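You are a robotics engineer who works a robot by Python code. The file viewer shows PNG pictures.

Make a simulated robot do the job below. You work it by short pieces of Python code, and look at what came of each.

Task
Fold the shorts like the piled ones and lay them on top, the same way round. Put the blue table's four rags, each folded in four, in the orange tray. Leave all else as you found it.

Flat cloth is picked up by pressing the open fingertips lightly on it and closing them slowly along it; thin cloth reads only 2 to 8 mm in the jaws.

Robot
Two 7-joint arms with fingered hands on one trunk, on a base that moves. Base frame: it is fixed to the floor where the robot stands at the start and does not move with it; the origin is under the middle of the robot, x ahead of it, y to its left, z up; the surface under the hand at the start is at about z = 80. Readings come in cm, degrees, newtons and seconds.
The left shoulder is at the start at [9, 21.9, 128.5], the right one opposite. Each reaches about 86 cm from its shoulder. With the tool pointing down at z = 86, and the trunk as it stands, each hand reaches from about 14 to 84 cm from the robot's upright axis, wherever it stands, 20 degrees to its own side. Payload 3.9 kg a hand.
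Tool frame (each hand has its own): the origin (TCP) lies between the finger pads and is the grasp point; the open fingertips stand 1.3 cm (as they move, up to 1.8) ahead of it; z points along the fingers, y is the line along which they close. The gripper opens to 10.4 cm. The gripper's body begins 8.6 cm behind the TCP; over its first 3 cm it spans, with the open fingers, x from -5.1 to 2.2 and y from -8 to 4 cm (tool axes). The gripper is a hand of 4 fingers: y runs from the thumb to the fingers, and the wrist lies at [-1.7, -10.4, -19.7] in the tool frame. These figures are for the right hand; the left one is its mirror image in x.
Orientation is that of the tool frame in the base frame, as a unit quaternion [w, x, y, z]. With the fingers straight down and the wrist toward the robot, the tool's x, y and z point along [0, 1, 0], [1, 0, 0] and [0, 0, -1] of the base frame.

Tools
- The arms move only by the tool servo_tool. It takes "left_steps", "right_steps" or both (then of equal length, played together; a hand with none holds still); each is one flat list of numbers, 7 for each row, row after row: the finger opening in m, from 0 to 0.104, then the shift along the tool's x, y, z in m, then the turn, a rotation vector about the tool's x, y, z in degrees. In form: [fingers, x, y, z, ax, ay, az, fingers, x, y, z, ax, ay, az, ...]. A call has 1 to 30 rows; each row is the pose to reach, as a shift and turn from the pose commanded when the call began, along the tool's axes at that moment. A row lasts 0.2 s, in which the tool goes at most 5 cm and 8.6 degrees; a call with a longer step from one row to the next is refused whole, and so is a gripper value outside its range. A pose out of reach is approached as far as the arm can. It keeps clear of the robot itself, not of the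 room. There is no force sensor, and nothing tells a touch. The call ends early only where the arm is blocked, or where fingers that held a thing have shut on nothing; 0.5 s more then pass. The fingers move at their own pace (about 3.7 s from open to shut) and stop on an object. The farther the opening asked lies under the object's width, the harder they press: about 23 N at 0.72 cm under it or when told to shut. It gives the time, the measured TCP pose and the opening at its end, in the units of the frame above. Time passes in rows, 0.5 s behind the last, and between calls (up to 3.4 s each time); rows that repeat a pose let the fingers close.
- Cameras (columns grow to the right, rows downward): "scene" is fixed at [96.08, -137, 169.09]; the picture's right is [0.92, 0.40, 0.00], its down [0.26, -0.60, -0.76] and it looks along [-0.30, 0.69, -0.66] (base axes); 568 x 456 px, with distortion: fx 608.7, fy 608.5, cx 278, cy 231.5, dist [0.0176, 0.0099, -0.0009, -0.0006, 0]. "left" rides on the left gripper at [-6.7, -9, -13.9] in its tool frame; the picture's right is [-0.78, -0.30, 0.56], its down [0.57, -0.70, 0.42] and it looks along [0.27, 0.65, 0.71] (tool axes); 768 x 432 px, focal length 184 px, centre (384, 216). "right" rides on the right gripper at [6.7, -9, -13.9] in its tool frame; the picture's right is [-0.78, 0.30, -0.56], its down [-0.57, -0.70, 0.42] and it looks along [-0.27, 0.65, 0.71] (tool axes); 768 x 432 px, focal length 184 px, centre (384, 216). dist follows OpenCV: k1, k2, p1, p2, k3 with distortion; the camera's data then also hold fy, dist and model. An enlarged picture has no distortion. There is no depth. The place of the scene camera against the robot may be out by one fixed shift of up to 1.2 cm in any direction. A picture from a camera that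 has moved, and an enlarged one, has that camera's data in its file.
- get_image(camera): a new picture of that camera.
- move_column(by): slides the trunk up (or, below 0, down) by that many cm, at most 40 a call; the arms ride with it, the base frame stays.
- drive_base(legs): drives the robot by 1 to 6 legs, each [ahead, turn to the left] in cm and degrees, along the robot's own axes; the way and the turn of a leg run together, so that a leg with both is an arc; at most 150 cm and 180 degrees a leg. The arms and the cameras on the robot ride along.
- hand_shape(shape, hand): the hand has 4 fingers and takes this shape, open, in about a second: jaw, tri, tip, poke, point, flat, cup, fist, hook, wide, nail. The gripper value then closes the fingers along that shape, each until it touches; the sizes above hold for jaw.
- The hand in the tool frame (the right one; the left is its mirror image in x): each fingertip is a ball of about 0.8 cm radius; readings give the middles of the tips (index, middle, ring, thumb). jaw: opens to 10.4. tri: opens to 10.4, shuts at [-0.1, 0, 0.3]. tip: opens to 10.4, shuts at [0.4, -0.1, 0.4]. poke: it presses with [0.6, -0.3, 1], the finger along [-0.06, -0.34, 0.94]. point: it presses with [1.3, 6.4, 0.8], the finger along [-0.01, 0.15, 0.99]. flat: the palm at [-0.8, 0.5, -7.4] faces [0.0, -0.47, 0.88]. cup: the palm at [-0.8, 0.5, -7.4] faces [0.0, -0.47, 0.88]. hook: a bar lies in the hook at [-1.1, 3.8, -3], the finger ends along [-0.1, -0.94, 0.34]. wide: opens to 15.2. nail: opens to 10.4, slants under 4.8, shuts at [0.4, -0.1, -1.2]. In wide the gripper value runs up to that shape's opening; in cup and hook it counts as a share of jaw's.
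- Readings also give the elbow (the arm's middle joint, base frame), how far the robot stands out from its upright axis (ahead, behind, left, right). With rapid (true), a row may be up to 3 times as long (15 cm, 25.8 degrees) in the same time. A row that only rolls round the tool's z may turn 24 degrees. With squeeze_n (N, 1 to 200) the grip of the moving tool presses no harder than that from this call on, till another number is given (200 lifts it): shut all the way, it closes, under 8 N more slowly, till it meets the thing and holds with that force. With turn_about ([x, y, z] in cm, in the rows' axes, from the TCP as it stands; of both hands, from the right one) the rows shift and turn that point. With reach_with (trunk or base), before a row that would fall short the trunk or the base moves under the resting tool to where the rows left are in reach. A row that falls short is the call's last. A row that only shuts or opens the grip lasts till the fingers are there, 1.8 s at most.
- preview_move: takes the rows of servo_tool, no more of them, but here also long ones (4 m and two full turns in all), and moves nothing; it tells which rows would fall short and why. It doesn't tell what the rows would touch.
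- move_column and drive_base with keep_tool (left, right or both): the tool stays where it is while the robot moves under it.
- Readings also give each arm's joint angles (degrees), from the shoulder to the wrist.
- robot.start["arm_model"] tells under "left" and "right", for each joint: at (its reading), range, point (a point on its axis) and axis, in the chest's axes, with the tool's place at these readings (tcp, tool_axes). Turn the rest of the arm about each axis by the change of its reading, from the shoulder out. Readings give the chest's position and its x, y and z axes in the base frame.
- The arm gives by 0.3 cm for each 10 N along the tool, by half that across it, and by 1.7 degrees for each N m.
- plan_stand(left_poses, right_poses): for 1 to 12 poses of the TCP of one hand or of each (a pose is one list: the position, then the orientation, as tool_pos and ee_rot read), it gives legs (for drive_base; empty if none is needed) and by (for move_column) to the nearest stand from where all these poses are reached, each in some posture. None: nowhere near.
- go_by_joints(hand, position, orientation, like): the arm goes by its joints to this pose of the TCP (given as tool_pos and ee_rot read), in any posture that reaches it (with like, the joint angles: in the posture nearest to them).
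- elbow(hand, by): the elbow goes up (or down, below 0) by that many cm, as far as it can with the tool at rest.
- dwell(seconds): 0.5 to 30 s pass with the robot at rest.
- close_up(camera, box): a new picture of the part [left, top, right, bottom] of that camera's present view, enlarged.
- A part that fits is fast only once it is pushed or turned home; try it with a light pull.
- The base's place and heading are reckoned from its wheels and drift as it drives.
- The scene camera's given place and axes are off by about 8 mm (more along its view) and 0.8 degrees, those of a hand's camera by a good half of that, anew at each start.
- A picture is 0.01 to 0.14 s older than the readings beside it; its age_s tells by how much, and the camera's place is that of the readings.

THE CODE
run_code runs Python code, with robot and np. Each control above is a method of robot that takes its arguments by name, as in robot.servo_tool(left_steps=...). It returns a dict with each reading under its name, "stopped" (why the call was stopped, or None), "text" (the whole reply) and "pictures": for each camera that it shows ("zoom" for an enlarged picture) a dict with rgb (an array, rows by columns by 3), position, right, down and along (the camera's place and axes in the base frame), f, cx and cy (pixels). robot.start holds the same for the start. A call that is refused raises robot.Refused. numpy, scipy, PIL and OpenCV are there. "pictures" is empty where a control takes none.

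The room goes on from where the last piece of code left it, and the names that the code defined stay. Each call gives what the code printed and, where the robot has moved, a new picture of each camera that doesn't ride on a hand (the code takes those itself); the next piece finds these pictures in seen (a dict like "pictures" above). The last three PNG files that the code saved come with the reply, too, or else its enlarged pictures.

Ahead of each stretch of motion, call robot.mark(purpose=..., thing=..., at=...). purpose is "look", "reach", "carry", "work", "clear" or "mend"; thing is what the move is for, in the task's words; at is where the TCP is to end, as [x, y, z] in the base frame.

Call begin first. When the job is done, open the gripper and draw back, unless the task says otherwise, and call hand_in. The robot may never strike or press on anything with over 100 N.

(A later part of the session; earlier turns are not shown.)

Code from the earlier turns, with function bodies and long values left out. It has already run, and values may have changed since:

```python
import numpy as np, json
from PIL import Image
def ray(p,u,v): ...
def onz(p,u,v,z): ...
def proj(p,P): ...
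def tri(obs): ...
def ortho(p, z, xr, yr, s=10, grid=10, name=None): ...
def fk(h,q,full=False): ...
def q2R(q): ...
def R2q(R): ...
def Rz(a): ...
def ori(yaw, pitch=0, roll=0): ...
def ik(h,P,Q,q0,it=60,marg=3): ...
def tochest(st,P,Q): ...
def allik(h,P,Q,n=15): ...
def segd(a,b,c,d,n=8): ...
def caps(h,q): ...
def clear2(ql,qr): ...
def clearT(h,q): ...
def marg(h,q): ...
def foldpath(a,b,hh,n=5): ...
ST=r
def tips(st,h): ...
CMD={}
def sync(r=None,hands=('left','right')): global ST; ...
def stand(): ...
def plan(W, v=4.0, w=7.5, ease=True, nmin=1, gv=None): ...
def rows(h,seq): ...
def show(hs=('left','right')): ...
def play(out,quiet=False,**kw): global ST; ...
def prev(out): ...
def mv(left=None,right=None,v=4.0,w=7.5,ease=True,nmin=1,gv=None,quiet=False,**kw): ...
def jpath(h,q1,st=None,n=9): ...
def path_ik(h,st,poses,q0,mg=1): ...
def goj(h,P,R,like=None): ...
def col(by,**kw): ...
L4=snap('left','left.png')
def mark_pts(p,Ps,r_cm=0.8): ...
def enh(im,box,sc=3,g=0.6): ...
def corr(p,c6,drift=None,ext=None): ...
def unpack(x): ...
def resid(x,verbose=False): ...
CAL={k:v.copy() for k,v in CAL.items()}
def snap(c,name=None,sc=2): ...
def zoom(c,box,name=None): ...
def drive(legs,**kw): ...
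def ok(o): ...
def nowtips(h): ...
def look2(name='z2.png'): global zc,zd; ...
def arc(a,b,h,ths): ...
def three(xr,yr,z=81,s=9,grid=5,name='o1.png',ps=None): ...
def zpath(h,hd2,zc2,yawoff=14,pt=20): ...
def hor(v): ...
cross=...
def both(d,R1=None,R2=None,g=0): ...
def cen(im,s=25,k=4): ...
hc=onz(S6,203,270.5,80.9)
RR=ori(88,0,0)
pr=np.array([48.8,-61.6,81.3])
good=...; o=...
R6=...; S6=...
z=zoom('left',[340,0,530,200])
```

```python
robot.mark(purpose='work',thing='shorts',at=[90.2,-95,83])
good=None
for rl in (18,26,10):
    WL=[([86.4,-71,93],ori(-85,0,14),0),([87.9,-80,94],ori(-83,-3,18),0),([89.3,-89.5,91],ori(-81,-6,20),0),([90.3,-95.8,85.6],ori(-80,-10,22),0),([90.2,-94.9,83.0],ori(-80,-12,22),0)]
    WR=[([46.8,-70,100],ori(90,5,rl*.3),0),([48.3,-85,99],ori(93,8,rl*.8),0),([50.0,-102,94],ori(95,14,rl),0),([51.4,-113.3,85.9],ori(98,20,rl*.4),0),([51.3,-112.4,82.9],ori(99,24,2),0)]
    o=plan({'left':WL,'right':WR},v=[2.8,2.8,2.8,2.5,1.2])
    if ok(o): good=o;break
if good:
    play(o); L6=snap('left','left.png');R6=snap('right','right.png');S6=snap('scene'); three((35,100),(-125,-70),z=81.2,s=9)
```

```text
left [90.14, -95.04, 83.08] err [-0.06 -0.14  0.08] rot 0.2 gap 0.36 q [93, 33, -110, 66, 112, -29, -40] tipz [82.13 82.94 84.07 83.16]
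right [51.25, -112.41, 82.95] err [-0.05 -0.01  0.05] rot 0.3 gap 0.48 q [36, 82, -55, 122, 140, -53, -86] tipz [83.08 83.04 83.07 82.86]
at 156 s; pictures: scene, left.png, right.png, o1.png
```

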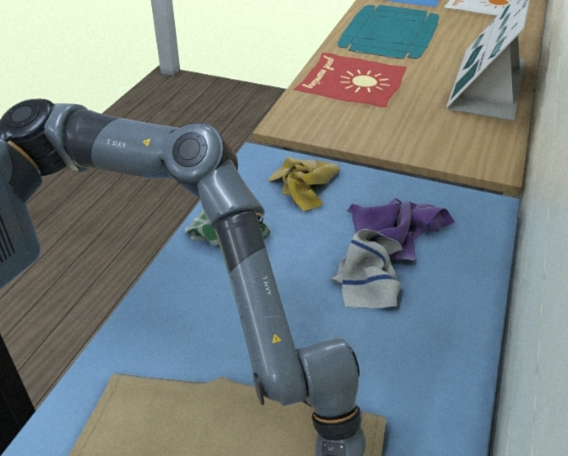

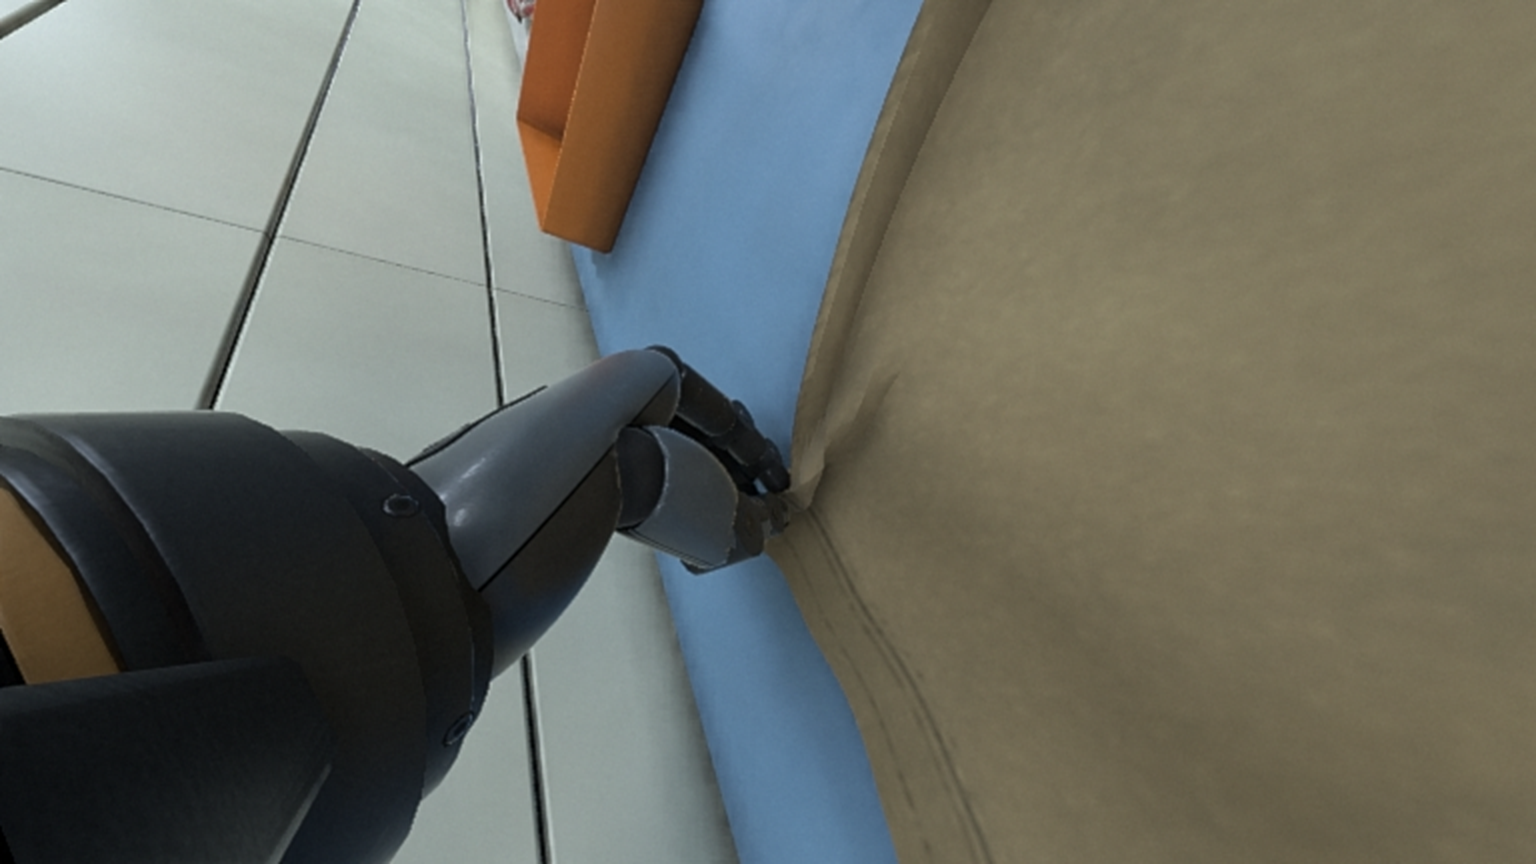

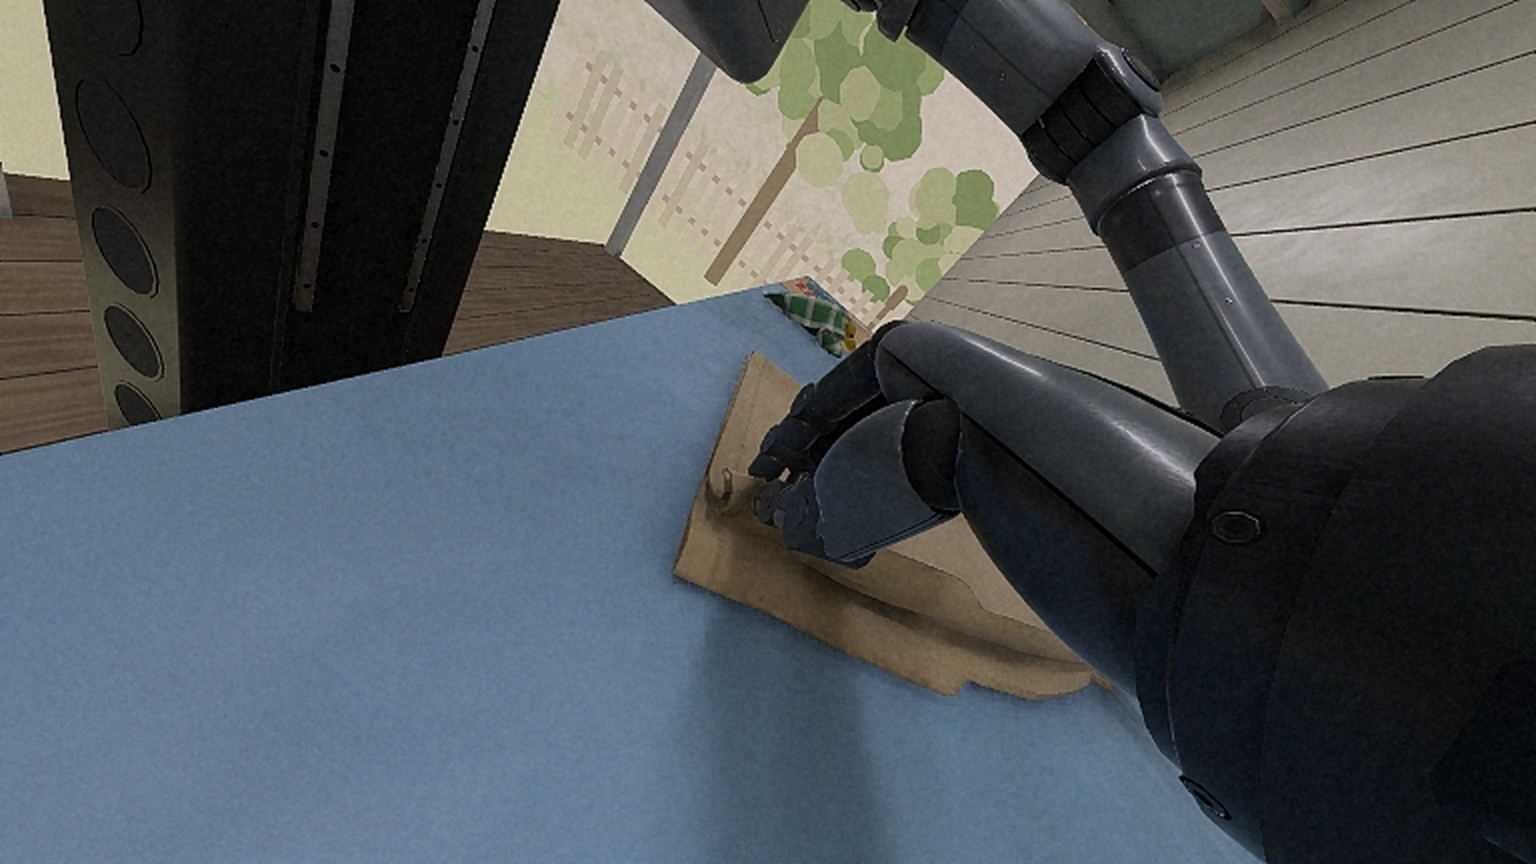

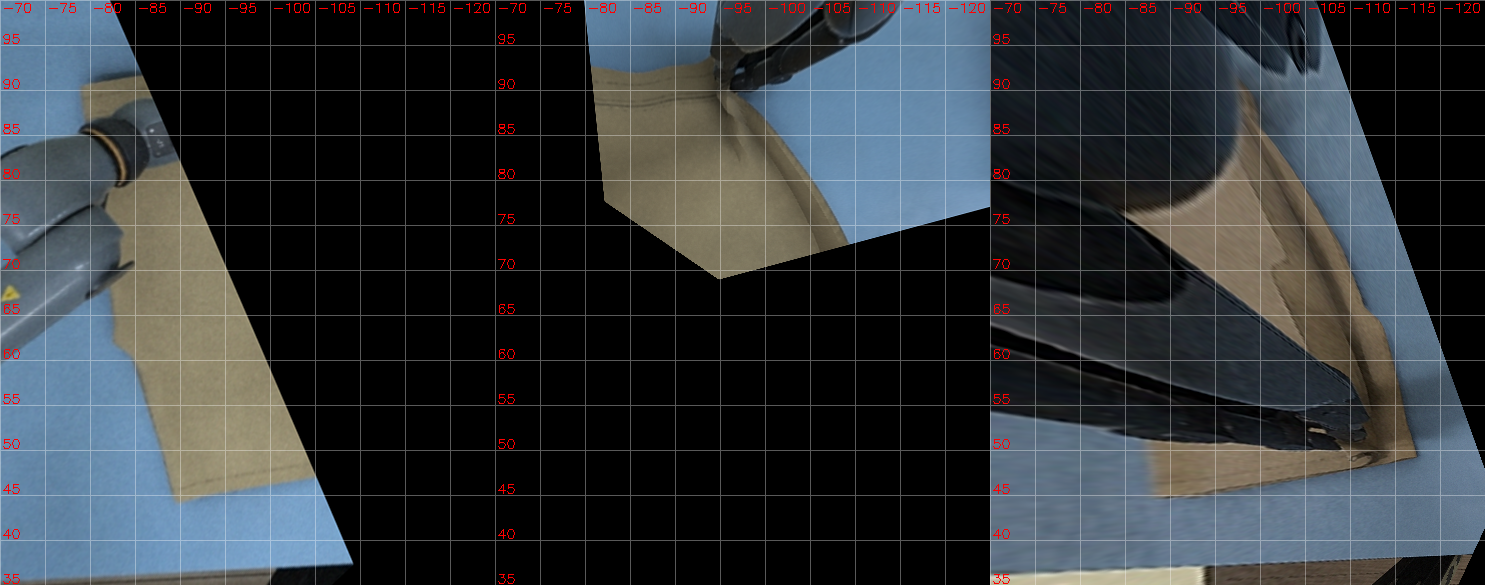

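```python
robot.mark(purpose='clear',thing='shorts',at=[72,-78,93])
o=plan({'left':[([90.2,-95.2,83.3],None,2.6),([90,-97.5,85],ori(-80,-8,21),3.4),([88,-97,90],ori(-80,-3,16),4),([70,-80,94],ori(-80,0,4),4.4)],
        'right':[([51.3,-113.2,83.2],None,2.6),([51.8,-117,84],ori(99,20,2),3.4),([53,-118,89],ori(99,14,2),4),([68,-112,94],ori(99,0,4),4.4)]},v=[2,1.5,2.5,3.5],gv=0.55)
if ok(o):
    play(o); L6=snap('left','left.png');R6=snap('right','right.png');S6=snap('scene'); three((35,100),(-125,-70),z=81.2,s=9)
```

```text
left [70.0, -80.06, 93.96] err [ 0.   -0.06 -0.04] rot 0.4 gap 4.4 q [102, 89, -106, 119, 127, -39, -47] tipz [93.45 93.59 94.16 93.57]
right [68.07, -111.94, 93.99] err [ 0.07  0.06 -0.01] rot 0.2 gap 4.36 q [66, 62, -57, 100, 119, -76, -55] tipz [93.61 93.53 93.76 93.64]
at 160 s; pictures: scene, left.png, right.png, o1.png
```

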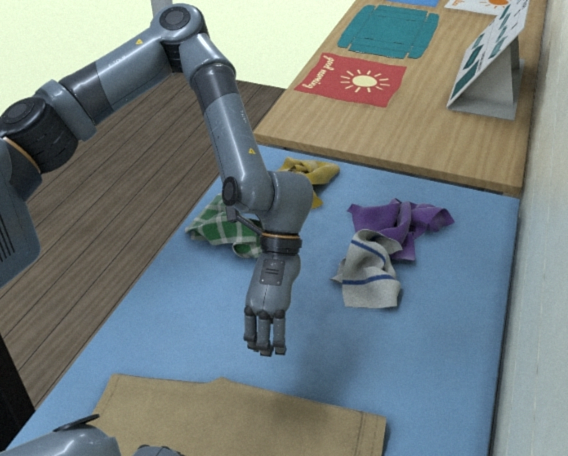

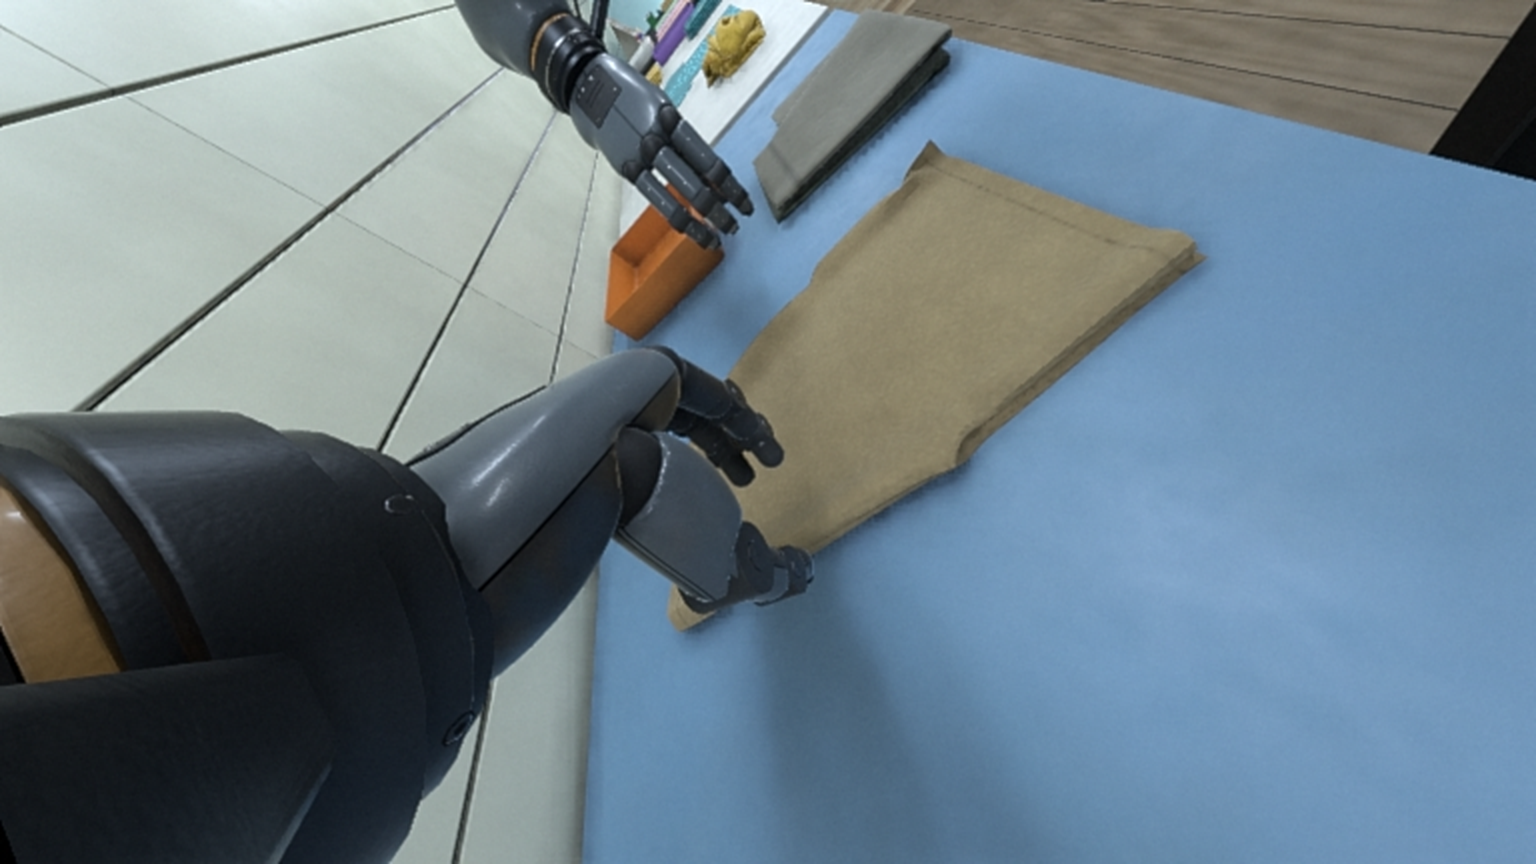

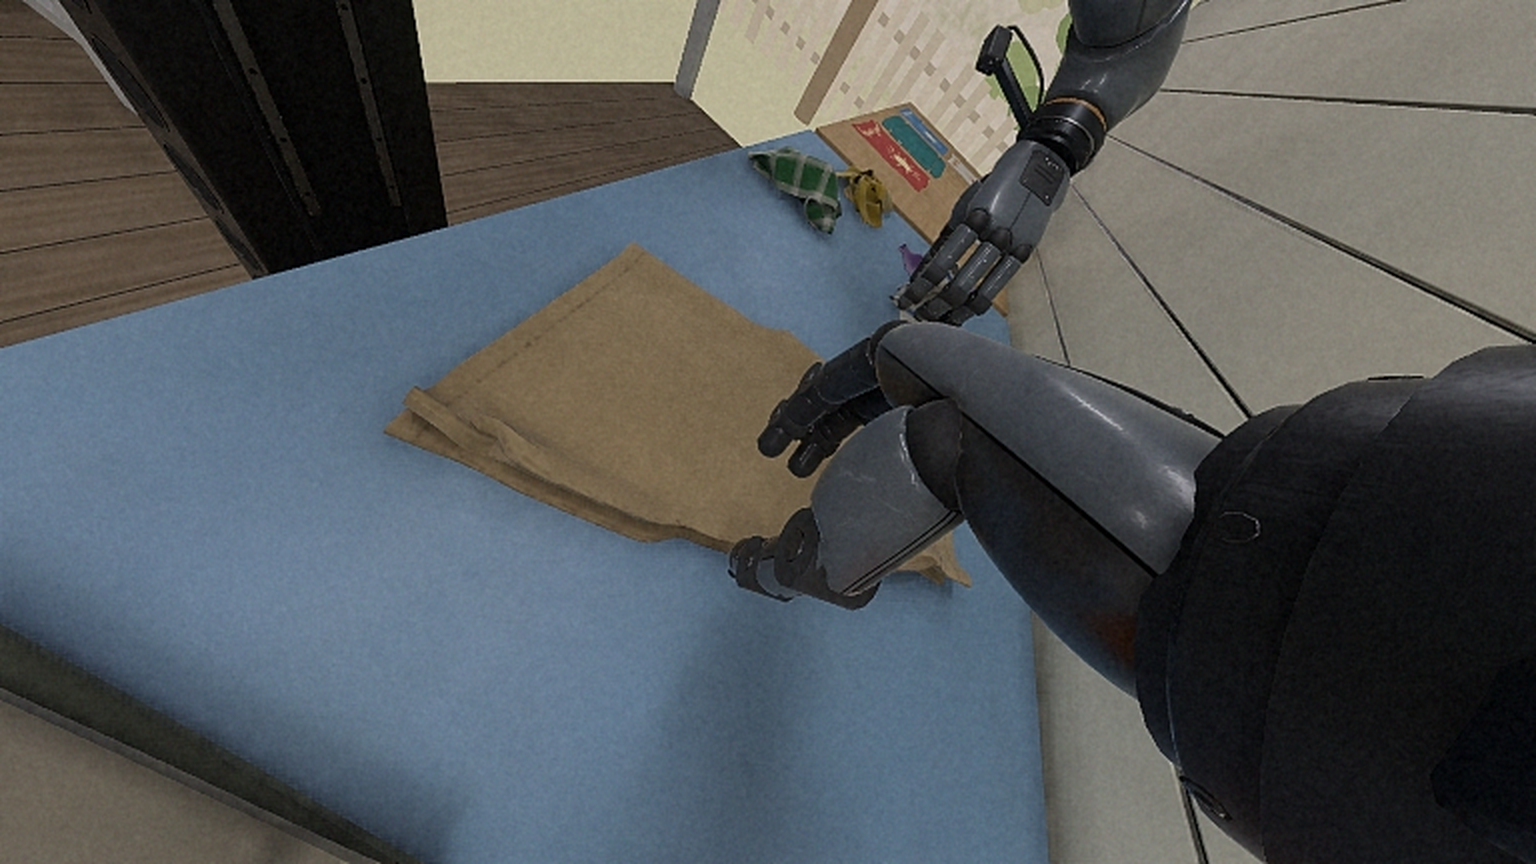

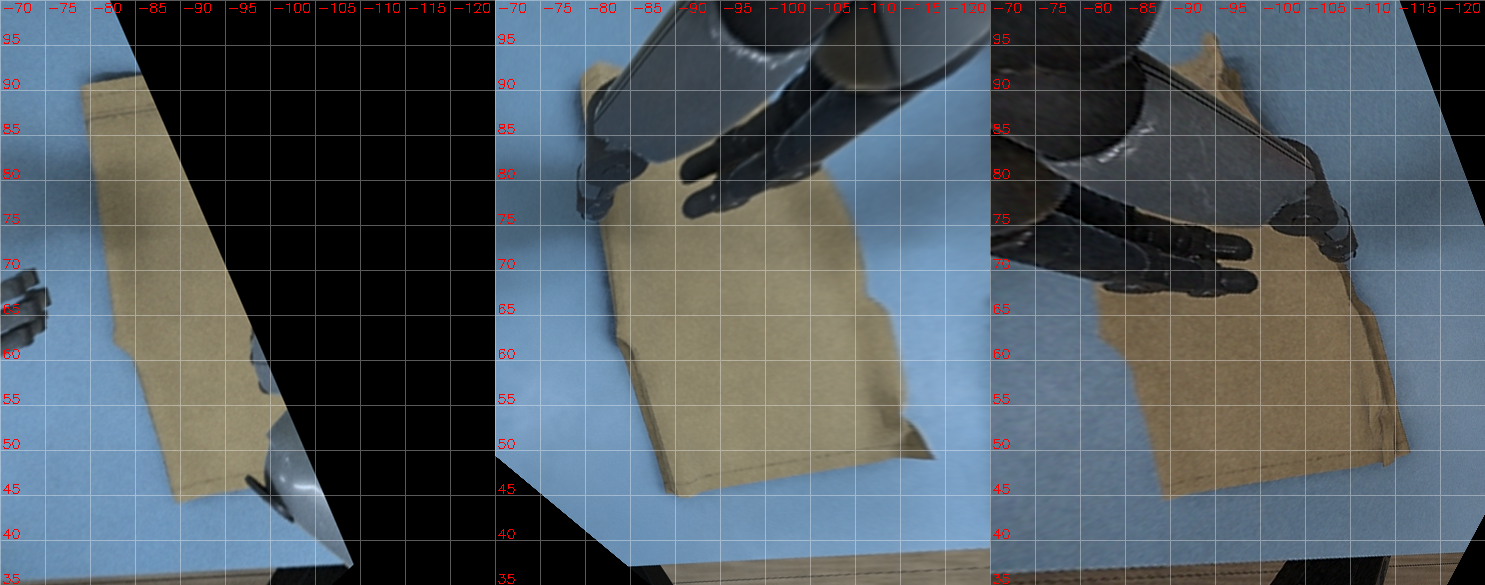

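```python
print(tri([(L6,952/2,465/2),(R6,787/2,331/2),(S6,222,378)]),tri([(L6,810/2,285/2),(R6,680/2,527/2)]),onz(R6,385/2,433/2,81),onz(R6,645/2,541/2,81))
robot.mark(purpose='reach',thing='shorts',at=[65.6,-85.6,81.4])
RL=ori(-81.5,7,2);RR=ori(98.5,7,2)
pl=np.array([65.2,-83.5,81.45]);pr=np.array([68.9,-108.1,81.45])
o=plan({'left':[(pl+[0,.3,4],RL,4.6),(pl,None,4.6)],'right':[(pr+[0,-.3,4],RR,4.6),(pr,None,4.6)]},v=[2.5,0.9])
if ok(o):
    play(o); look2('z1.png'); print(ST['left_fingertips'],ST['right_fingertips']); cross()
```

```text
(array([ 62.66094183, -83.28945849,  81.90793005]), [0.0370566680374865, 0.06463270783819705, 0.08386770194259399]) (array([  66.82988315, -110.28079308,   81.60256278]), [0.18191086559432776, 0.1819108655943423]) [  49.83642502 -116.60485671   81.        ] [  65.34163778 -112.39594052   81.        ]
left [65.18, -83.62, 81.75] err [-0.02 -0.12  0.3 ] rot 0.4 gap 4.56 q [85, 82, -108, 120, 130, -21, -58] tipz [81.68 81.77 82.24 80.99]
right [68.91, -108.05, 81.9] err [0.01 0.05 0.45] rot 0.3 gap 4.6 q [56, 52, -61, 92, 114, -64, -65] tipz [81.88 81.82 82.15 81.28]
[[-0.97, 2.97, 0.39], [1.14, 3.13, 0.4], [3.15, 2.97, -0.02], [0.04, -3.11, 0.39]] [[1.02, 3.11, 0.42], [-1.06, 3.11, 0.41], [-3.3, 2.96, -0.01], [-0.03, -3.22, 0.25]]
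at 163 s; pictures: scene, z1.png, z3.png
```

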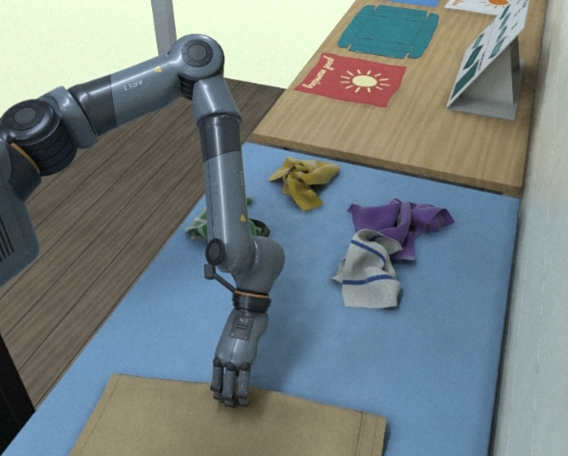

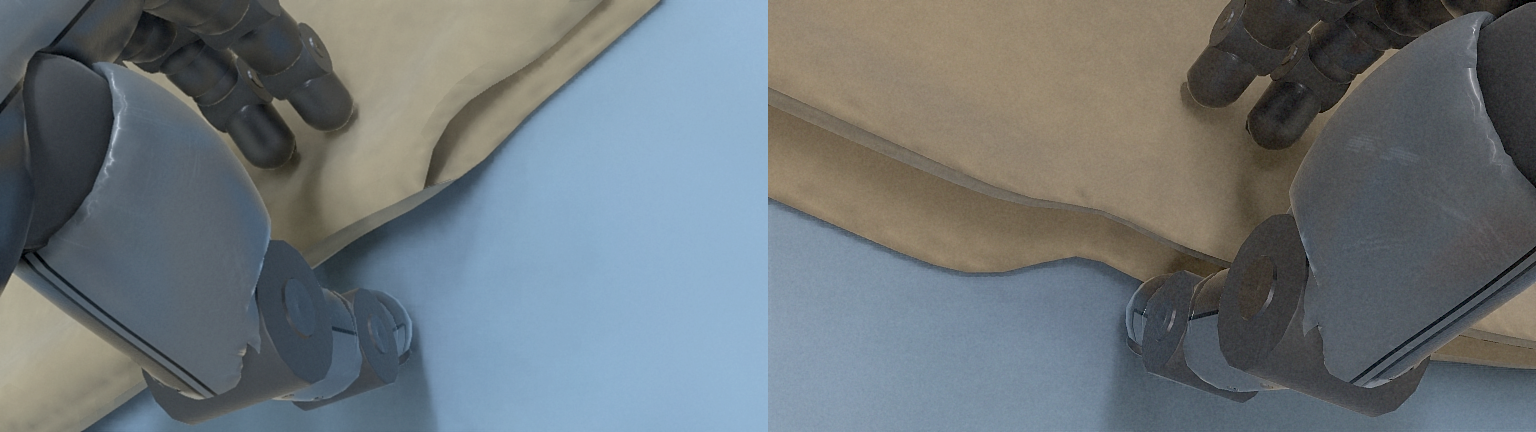

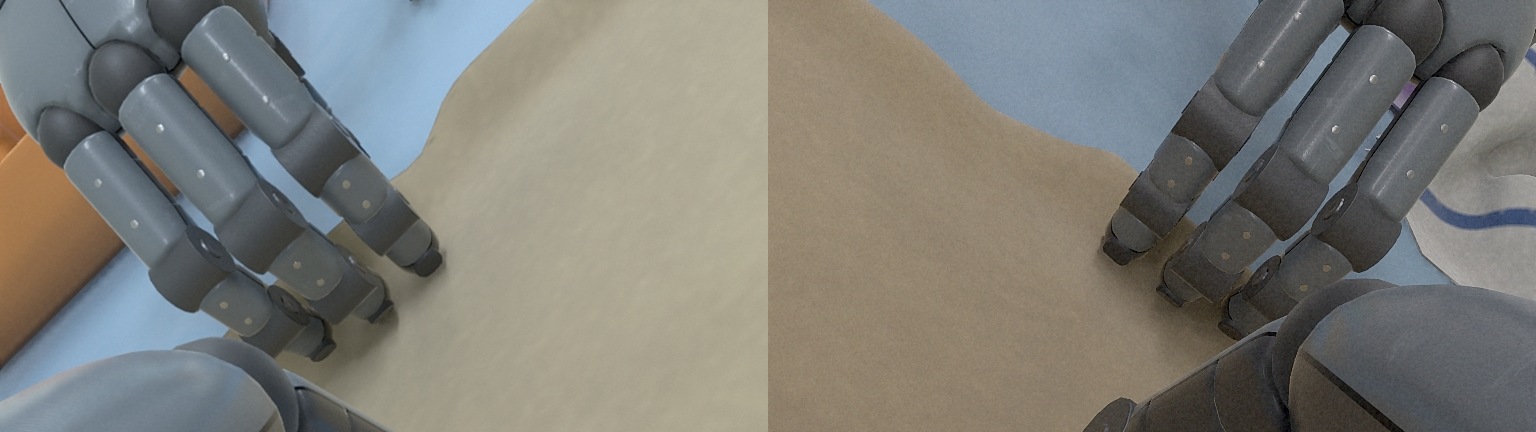

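```python
mv(left=[(pl+2.1*hor(RL[:,1])-[0,0,.25],ori(-81.5,10,2),0),(None,None,0)],right=[(pr+2.1*hor(RR[:,1])-[0,0,.2],ori(98.5,10,2),0),(None,None,0)],v=0.25,gv=0.4,ease=False)
print(ST['left_fingertips'],ST['right_fingertips']); look2('z1.png')
dl=CMD['left'][0].copy();dr=CMD['right'][0].copy()
robot.mark(purpose='carry',thing='shorts',at=[65,-85,92])
mv(left=[(dl+[0,0,10.5],None,0)],right=[(dr+[0,0,10.5],None,0)],v=2)
L6=snap('left','left.png');R6=snap('right','right.png');S6=snap('scene')
```

```text
left [65.48, -85.66, 81.52] err [-0.03 -0.08  0.32] rot 0.3 gap 0.96 q [81, 80, -103, 119, 132, -20, -62] tipz [81.32 81.43 81.71 81.37]
right [68.55, -106.03, 81.68] err [-0.04 -0.01  0.43] rot 0.2 gap 0.8 q [55, 50, -60, 91, 115, -63, -66] tipz [81.59 81.56 81.68 81.61]
[[-0.77, 1.01, 0.35], [1.12, 1.25, 0.36], [3.0, 0.76, 0.06], [0.05, -0.61, 0.04]] [[0.82, 1.12, 0.32], [-1.15, 1.16, 0.29], [-3.01, 0.69, 0.03], [0.08, -0.55, -0.02]]
left [65.51, -85.63, 91.66] err [-0.   -0.05 -0.04] rot 0.1 gap 0.6 q [95, 90, -103, 126, 134, -29, -53] tipz [91.36 91.65 91.74 91.52]
right [68.62, -106.0, 91.78] err [0.03 0.02 0.03] rot 0.1 gap 0.56 q [62, 56, -56, 98, 121, -68, -58] tipz [91.54 91.53 91.73 91.74]
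at 168 s; pictures: scene, z1.png, left.png, right.png
```

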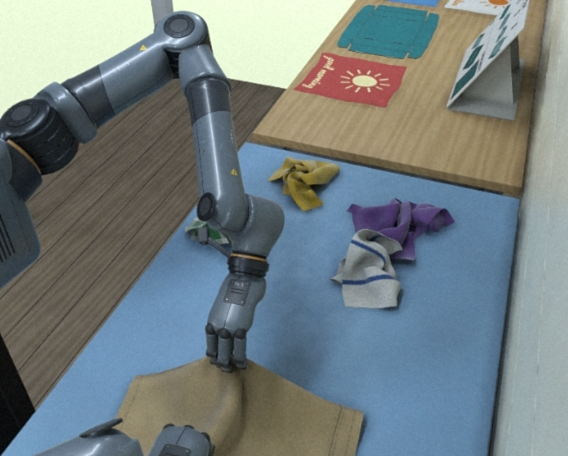

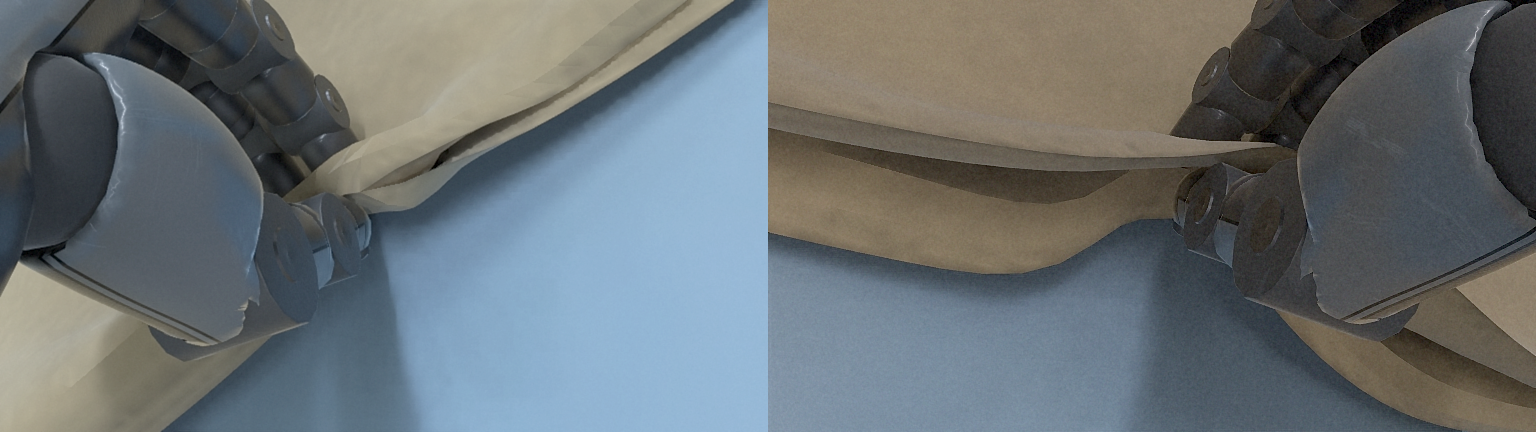

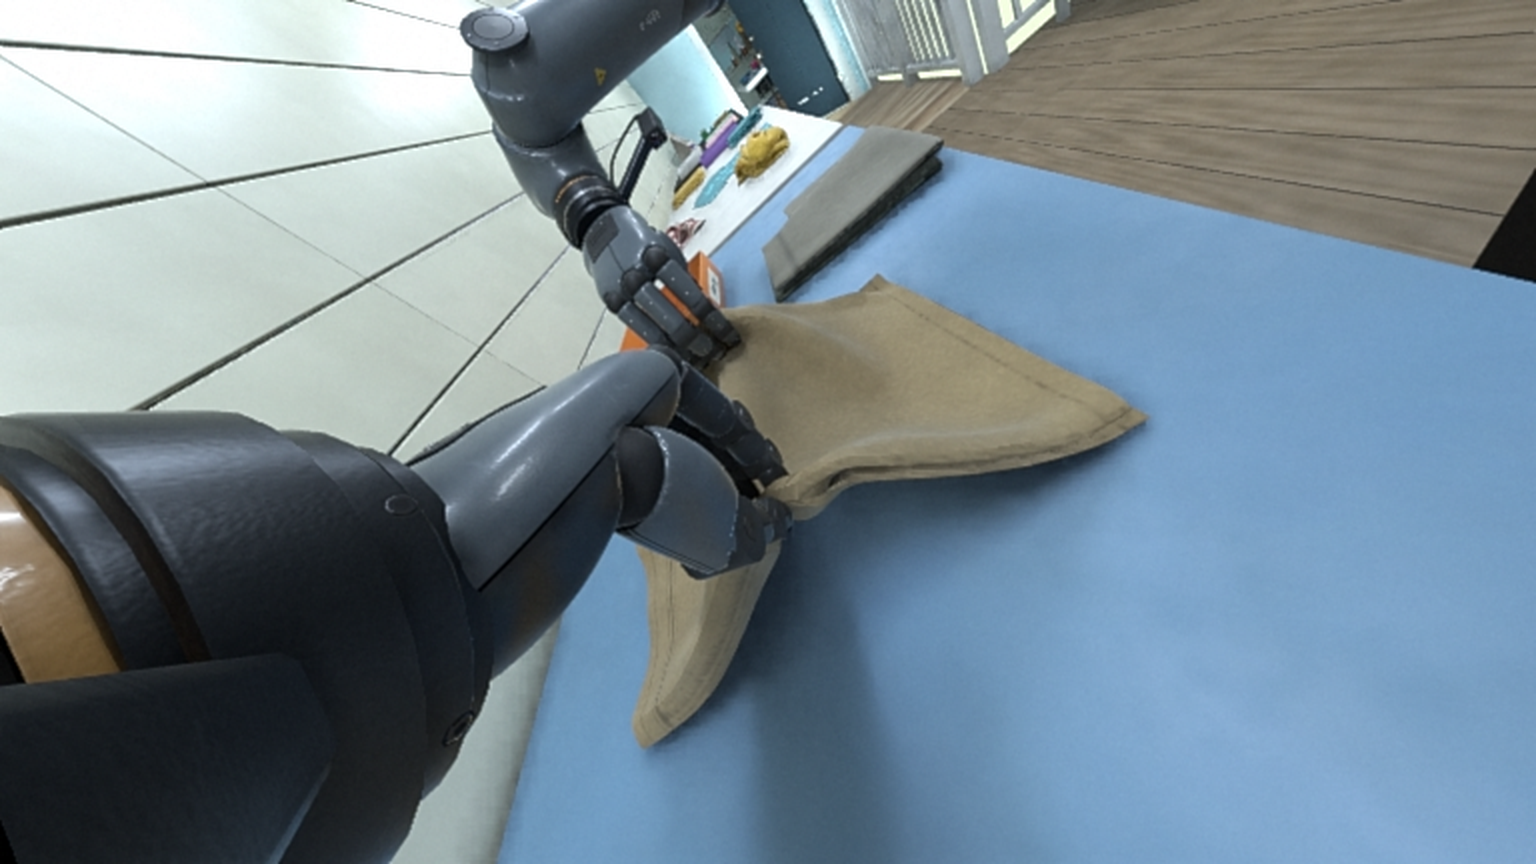

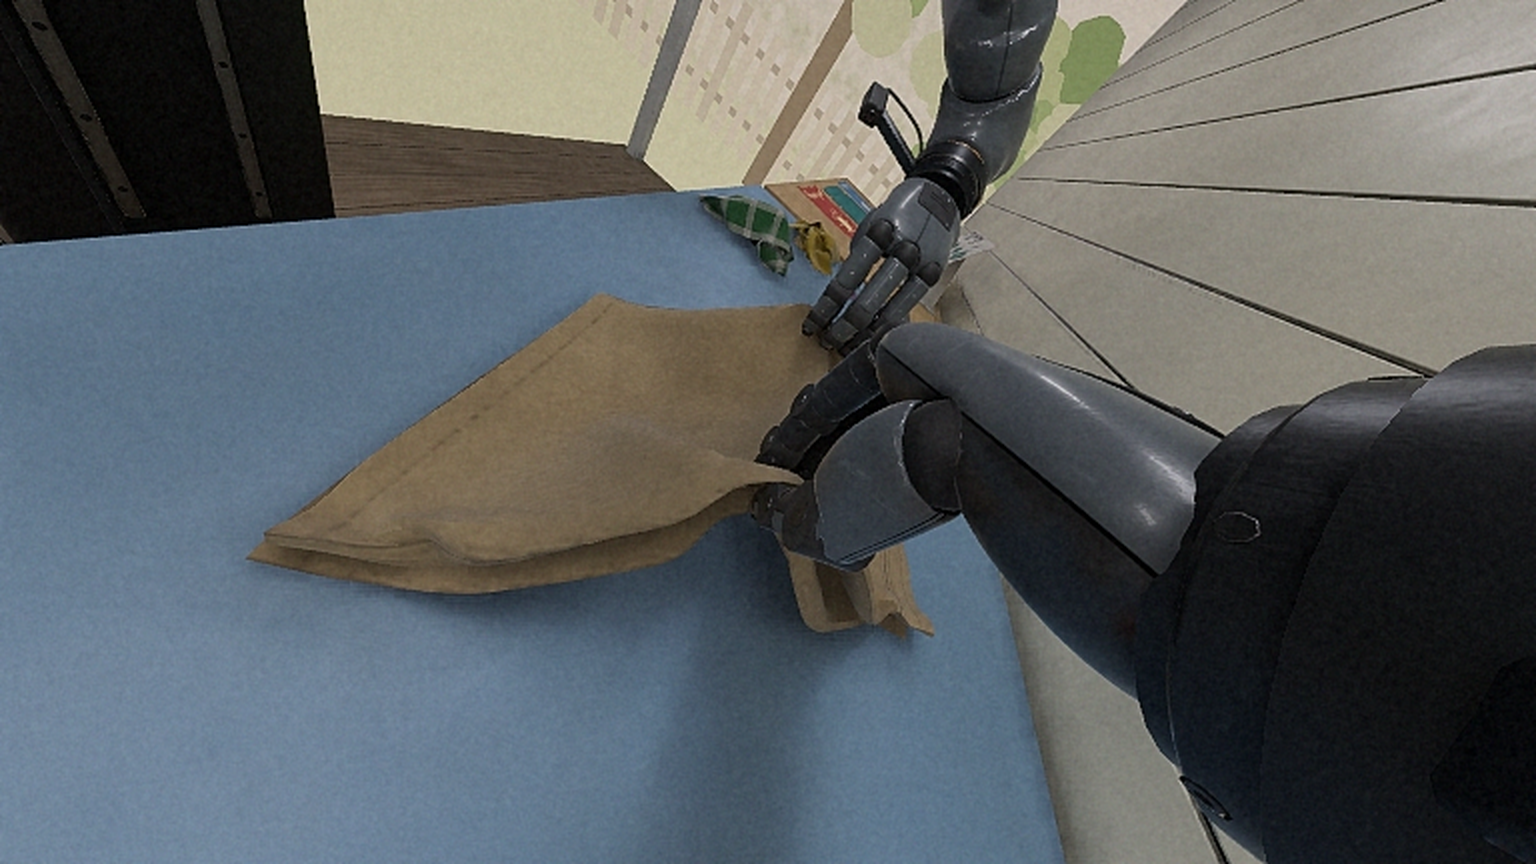

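```python
def arcend(st,L,T):
    a=np.radians(T); ch=L if abs(a)<1e-6 else L*np.sin(a/2)/(a/2); d=np.radians(st[2])+a/2
    return (st[0]+ch*np.cos(d),st[1]+ch*np.sin(d),st[2]+T,st[3])
def laypath(h,rl):
    y=-132.8 if h=='left' else -153.4; dx=0 if h=='left' else 1.25; s=1 if h=='left' else -1; yaw=3.5-90*s
    return [([x_+dx,y+(x_-41.5)*0.06,z_],ori(yaw,8,s*r_)) for x_,z_,r_ in [(67,112,rl*0.8),(60,104,rl*.9),(50,95,rl),(41.5,86.5,rl)]]
for L_,T_,zc_ in [(0,-20,120),(0,-30,120),(6,-25,120),(6,-35,120),(10,-35,120),(10,-45,120),(6,-30,124),(6,-30,116)]:
    st=arcend(stand(),L_,T_); st=st[:3]+(zc_,); s=f'{L_,T_,zc_} '
    for h,rl in [('left',20),('right',30)]:
        q=np.array(ST[h+'_joint angles']);o=[]
        for P,R_ in laypath(h,rl):
            q,e=ik(h,*tochest(st,P,R_),q,marg=2,it=80);o.append((q,e))
        s+=f"{h} err {[round(float(e),1) for q,e in o]} j2 {[int(q[1]) for q,e in o]} j4 {[int(q[3]) for q,e in o]} T {min(clearT(h,q) for q,e in o):.0f} | "
    print(s)
```

```text
(0, -20, 120) left err [0.0, 0.0, 0.0, 0.0] j2 [42, 39, 26, 11] j4 [103, 112, 114, 107] T 14 | right err [1.4, 0.0, 0.0, 0.0] j2 [40, 52, 62, 63] j4 [27, 60, 80, 83] T 32 | 
(0, -30, 120) left err [0.0, 0.0, 0.0, 0.0] j2 [59, 54, 38, 21] j4 [113, 121, 122, 114] T 14 | right err [4.3, 0.3, 1.3, 3.8] j2 [25, 26, 9, 18] j4 [4, 4, 47, 35] T 27 | 
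(6, -25, 120) left err [0.0, 0.0, 0.0, 0.0] j2 [55, 47, 28, 9] j4 [119, 125, 124, 114] T 9 | right err [0.0, 0.0, 0.0, 0.0] j2 [51, 65, 74, 73] j4 [49, 74, 89, 90] T 34 | 
(6, -35, 120) left err [0.0, 0.0, 0.0, 0.0] j2 [71, 62, 40, 20] j4 [129, 135, 132, 121] T 9 | right err [0.9, 0.0, 0.0, 0.0] j2 [26, 39, 52, 57] j4 [29, 63, 83, 86] T 29 | 
(10, -35, 120) left err [0.0, 0.0, 0.0, 0.0] j2 [73, 60, 35, 14] j4 [135, 140, 135, 122] T 6 | right err [0.0, 0.0, 0.0, 0.0] j2 [42, 55, 66, 69] j4 [51, 76, 91, 93] T 32 | 
(10, -45, 120) left err [0.6, 2.3, 0.0, 0.0] j2 [81, 59, 15, 7] j4 [142, 142, 142, 131] T 6 | right err [0.9, 0.0, 0.0, 0.0] j2 [15, 29, 44, 52] j4 [29, 64, 84, 88] T 26 | 
(6, -30, 124) left err [0.0, 0.0, 0.0, 0.0] j2 [62, 52, 31, 13] j4 [125, 128, 124, 111] T 9 | right err [0.0, 0.0, 0.0, 0.0] j2 [40, 55, 64, 65] j4 [39, 68, 83, 84] T 32 | 
(6, -30, 116) left err [0.0, 0.0, 0.0, 0.0] j2 [63, 56, 37, 16] j4 [123, 131, 131, 122] T 9 | right err [0.0, 0.0, 0.0, 0.0] j2 [36, 55, 68, 71] j4 [28, 69, 88, 92] T 30 |
at 168 s; pictures: none, as the robot has not moved
```

```python
robot.mark(purpose='carry',thing='shorts',at=[67,-131.3,112])
o=plan({'left':[(dl+[0,0.25,26],ori(-81.5,10,10),0)],'right':[(dr+[0,-0.25,26],ori(98.5,10,-10),0)]},v=3)
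if ok(o):
    play(o); col(6); drive([[6,-25]]); show()
    sep=np.linalg.norm(CMD['left'][0]-CMD['right'][0]); print(sep)
    L6=snap('left','left.png');R6=snap('right','right.png')
```

```text
left [65.5, -85.33, 107.19] err [-0.01 -0.   -0.01] rot 0.2 gap 0.6 q [110, 101, -95, 132, 131, -42, -38] tipz [106.79 107.35 107.76 107.04]
right [68.61, -106.21, 107.24] err [ 0.02  0.06 -0.01] rot 0.3 gap 0.52 q [70, 66, -45, 108, 124, -68, -50] tipz [106.85 107.23 107.69 107.17]
[21.83, -97.86, -30.0] [ 22.15 -97.95 -29.98 120.52]
left [71.1, -109.05, 113.12] err [0. 0. 0.] rot 0.0 gap 0.6 q [113, 101, -98, 132, 132, -41, -38] tipz [112.72 113.28 113.69 112.97]
right [65.01, -129.27, 113.27] err [0. 0. 0.] rot 0.0 gap 0.52 q [71, 66, -46, 108, 124, -67, -50] tipz [112.87 113.26 113.72 113.14]
21.117741356499288
at 174 s; pictures: scene, left.png, right.png
```

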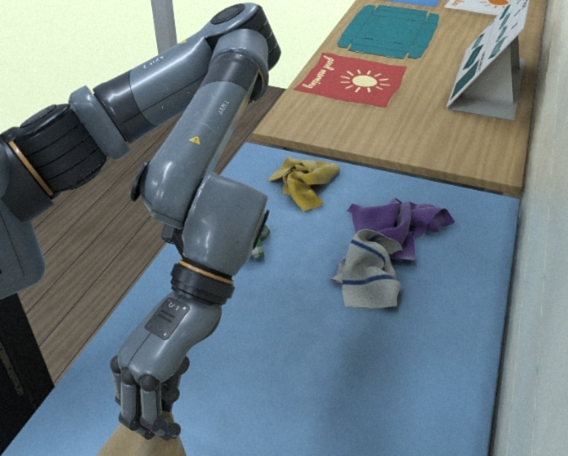

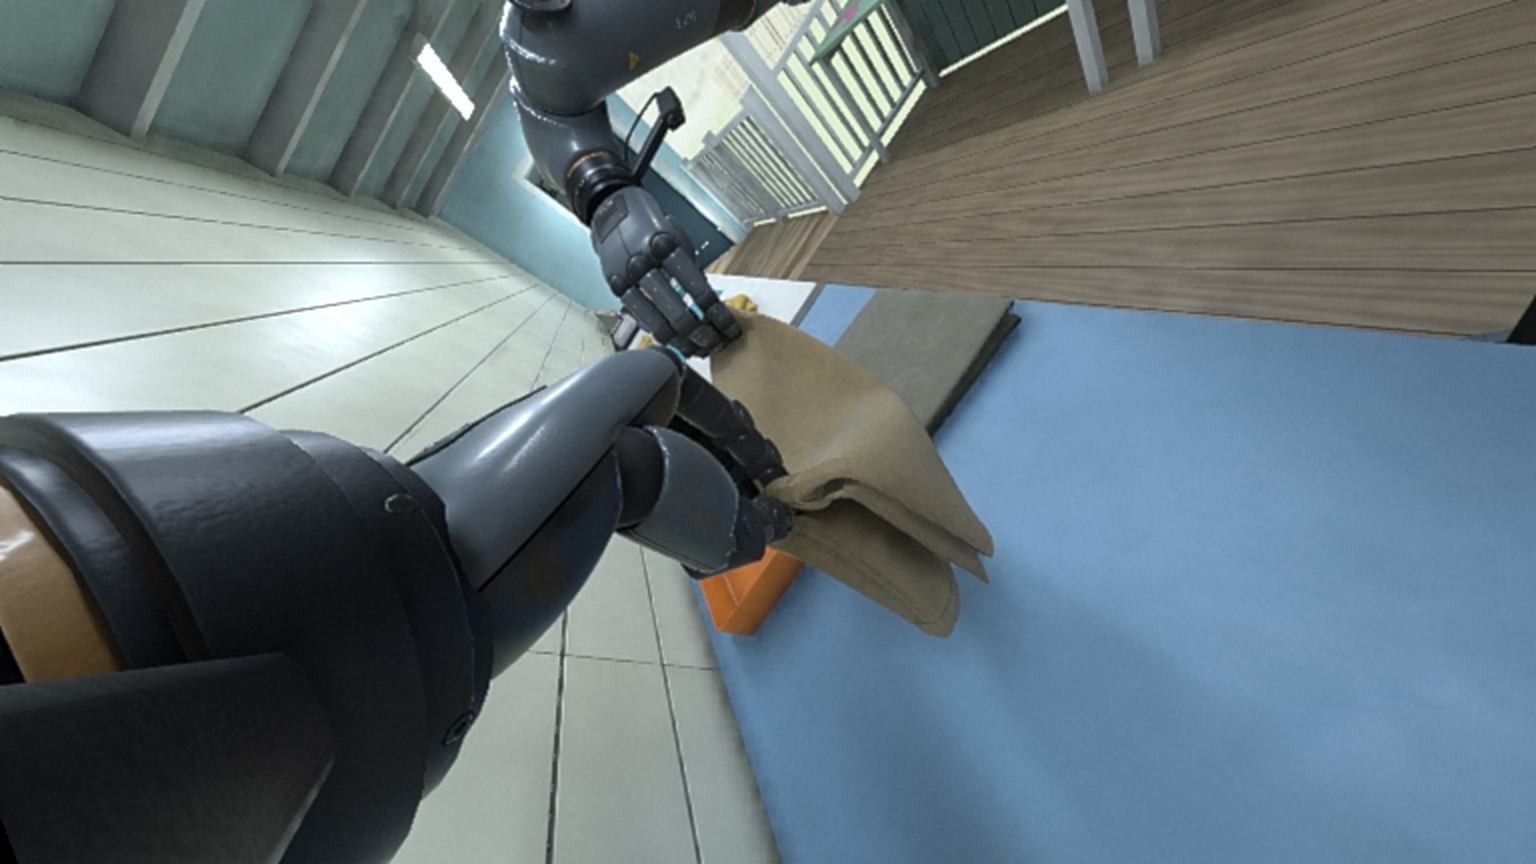

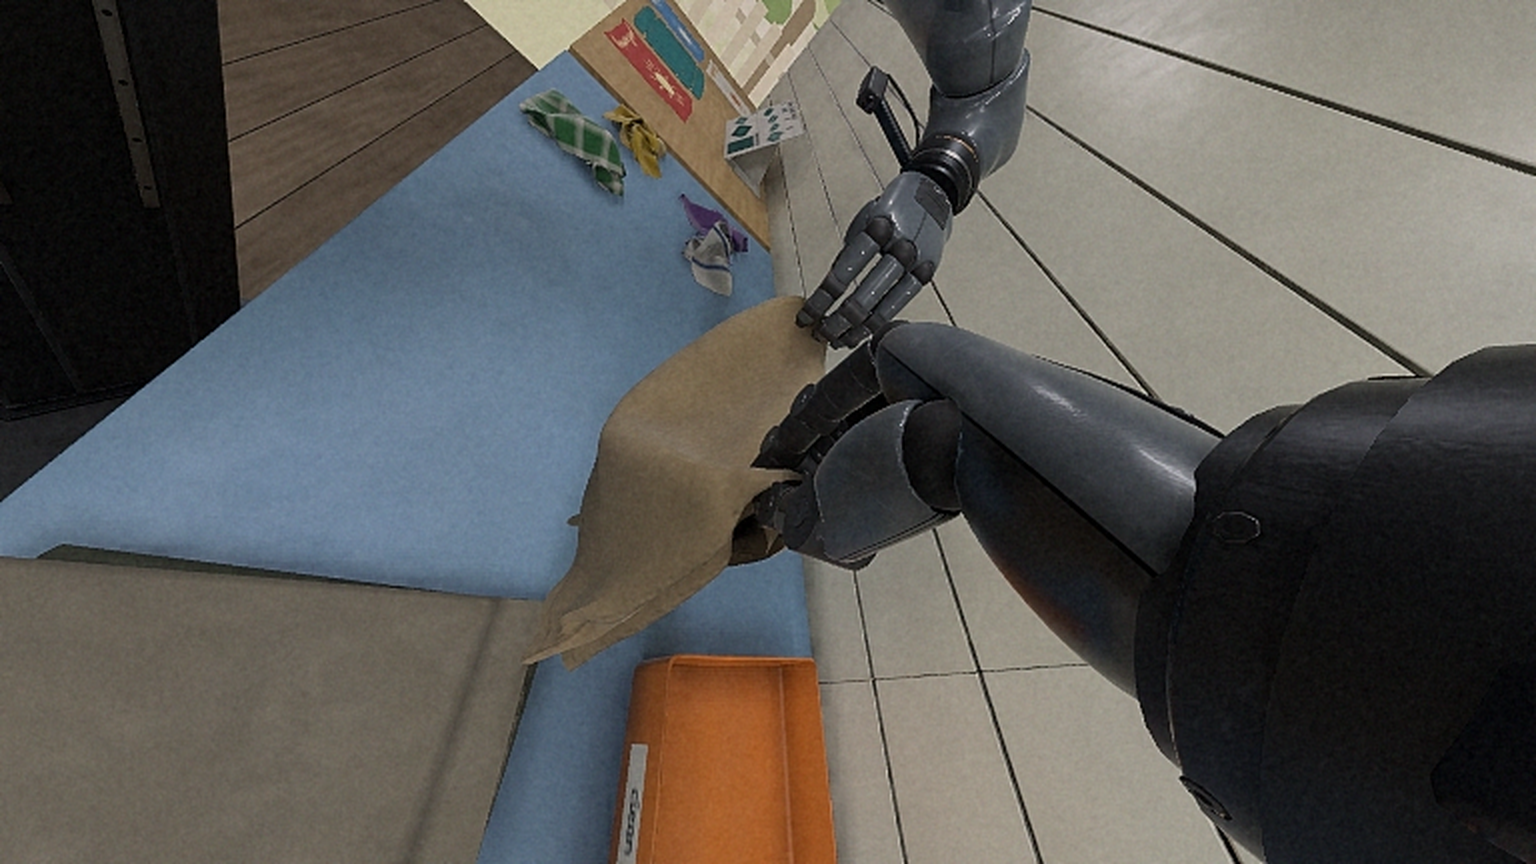

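```python
def onsphere(p,u,v,C,r):
    o,d=ray(p,u,v); b=(C-o)@d; c=r*r-np.sum((o+b*d-C)**2); return o+d*(b+np.sqrt(max(c,0)))
Rb=Rz(16.8)
for n,p,uv,h,r_ in [('hem in top',L6,(993,552),'left',21),('hem in bot',L6,(988,582),'left',21),('waist L',L6,(945,635),'left',25.8),('hem out top',R6,(524,663),'right',22.5),('hem out bot',R6,(570,668),'right',22.5)]:
    P=onsphere(p,uv[0]/2,uv[1]/2,CMD[h][0],r_); print(n,(Rb@(P-CMD[h][0])).round(1))
Image.fromarray(np.hstack([ortho(L6,82.8,(30,110),(-170,-110),s=10,grid=5),ortho(R6,82.8,(30,110),(-170,-110),s=10,grid=5)])).save('o1.png')
```

```text
hem in top [ -4.   -1.3 -20.6]
hem in bot [ -2.4   0.3 -20.9]
waist L [  4.3   0.8 -25.4]
hem out top [  0.1  -4.9 -22. ]
hem out bot [  3.1  -4.1 -21.9]
at 174 s; pictures: o1.png
```

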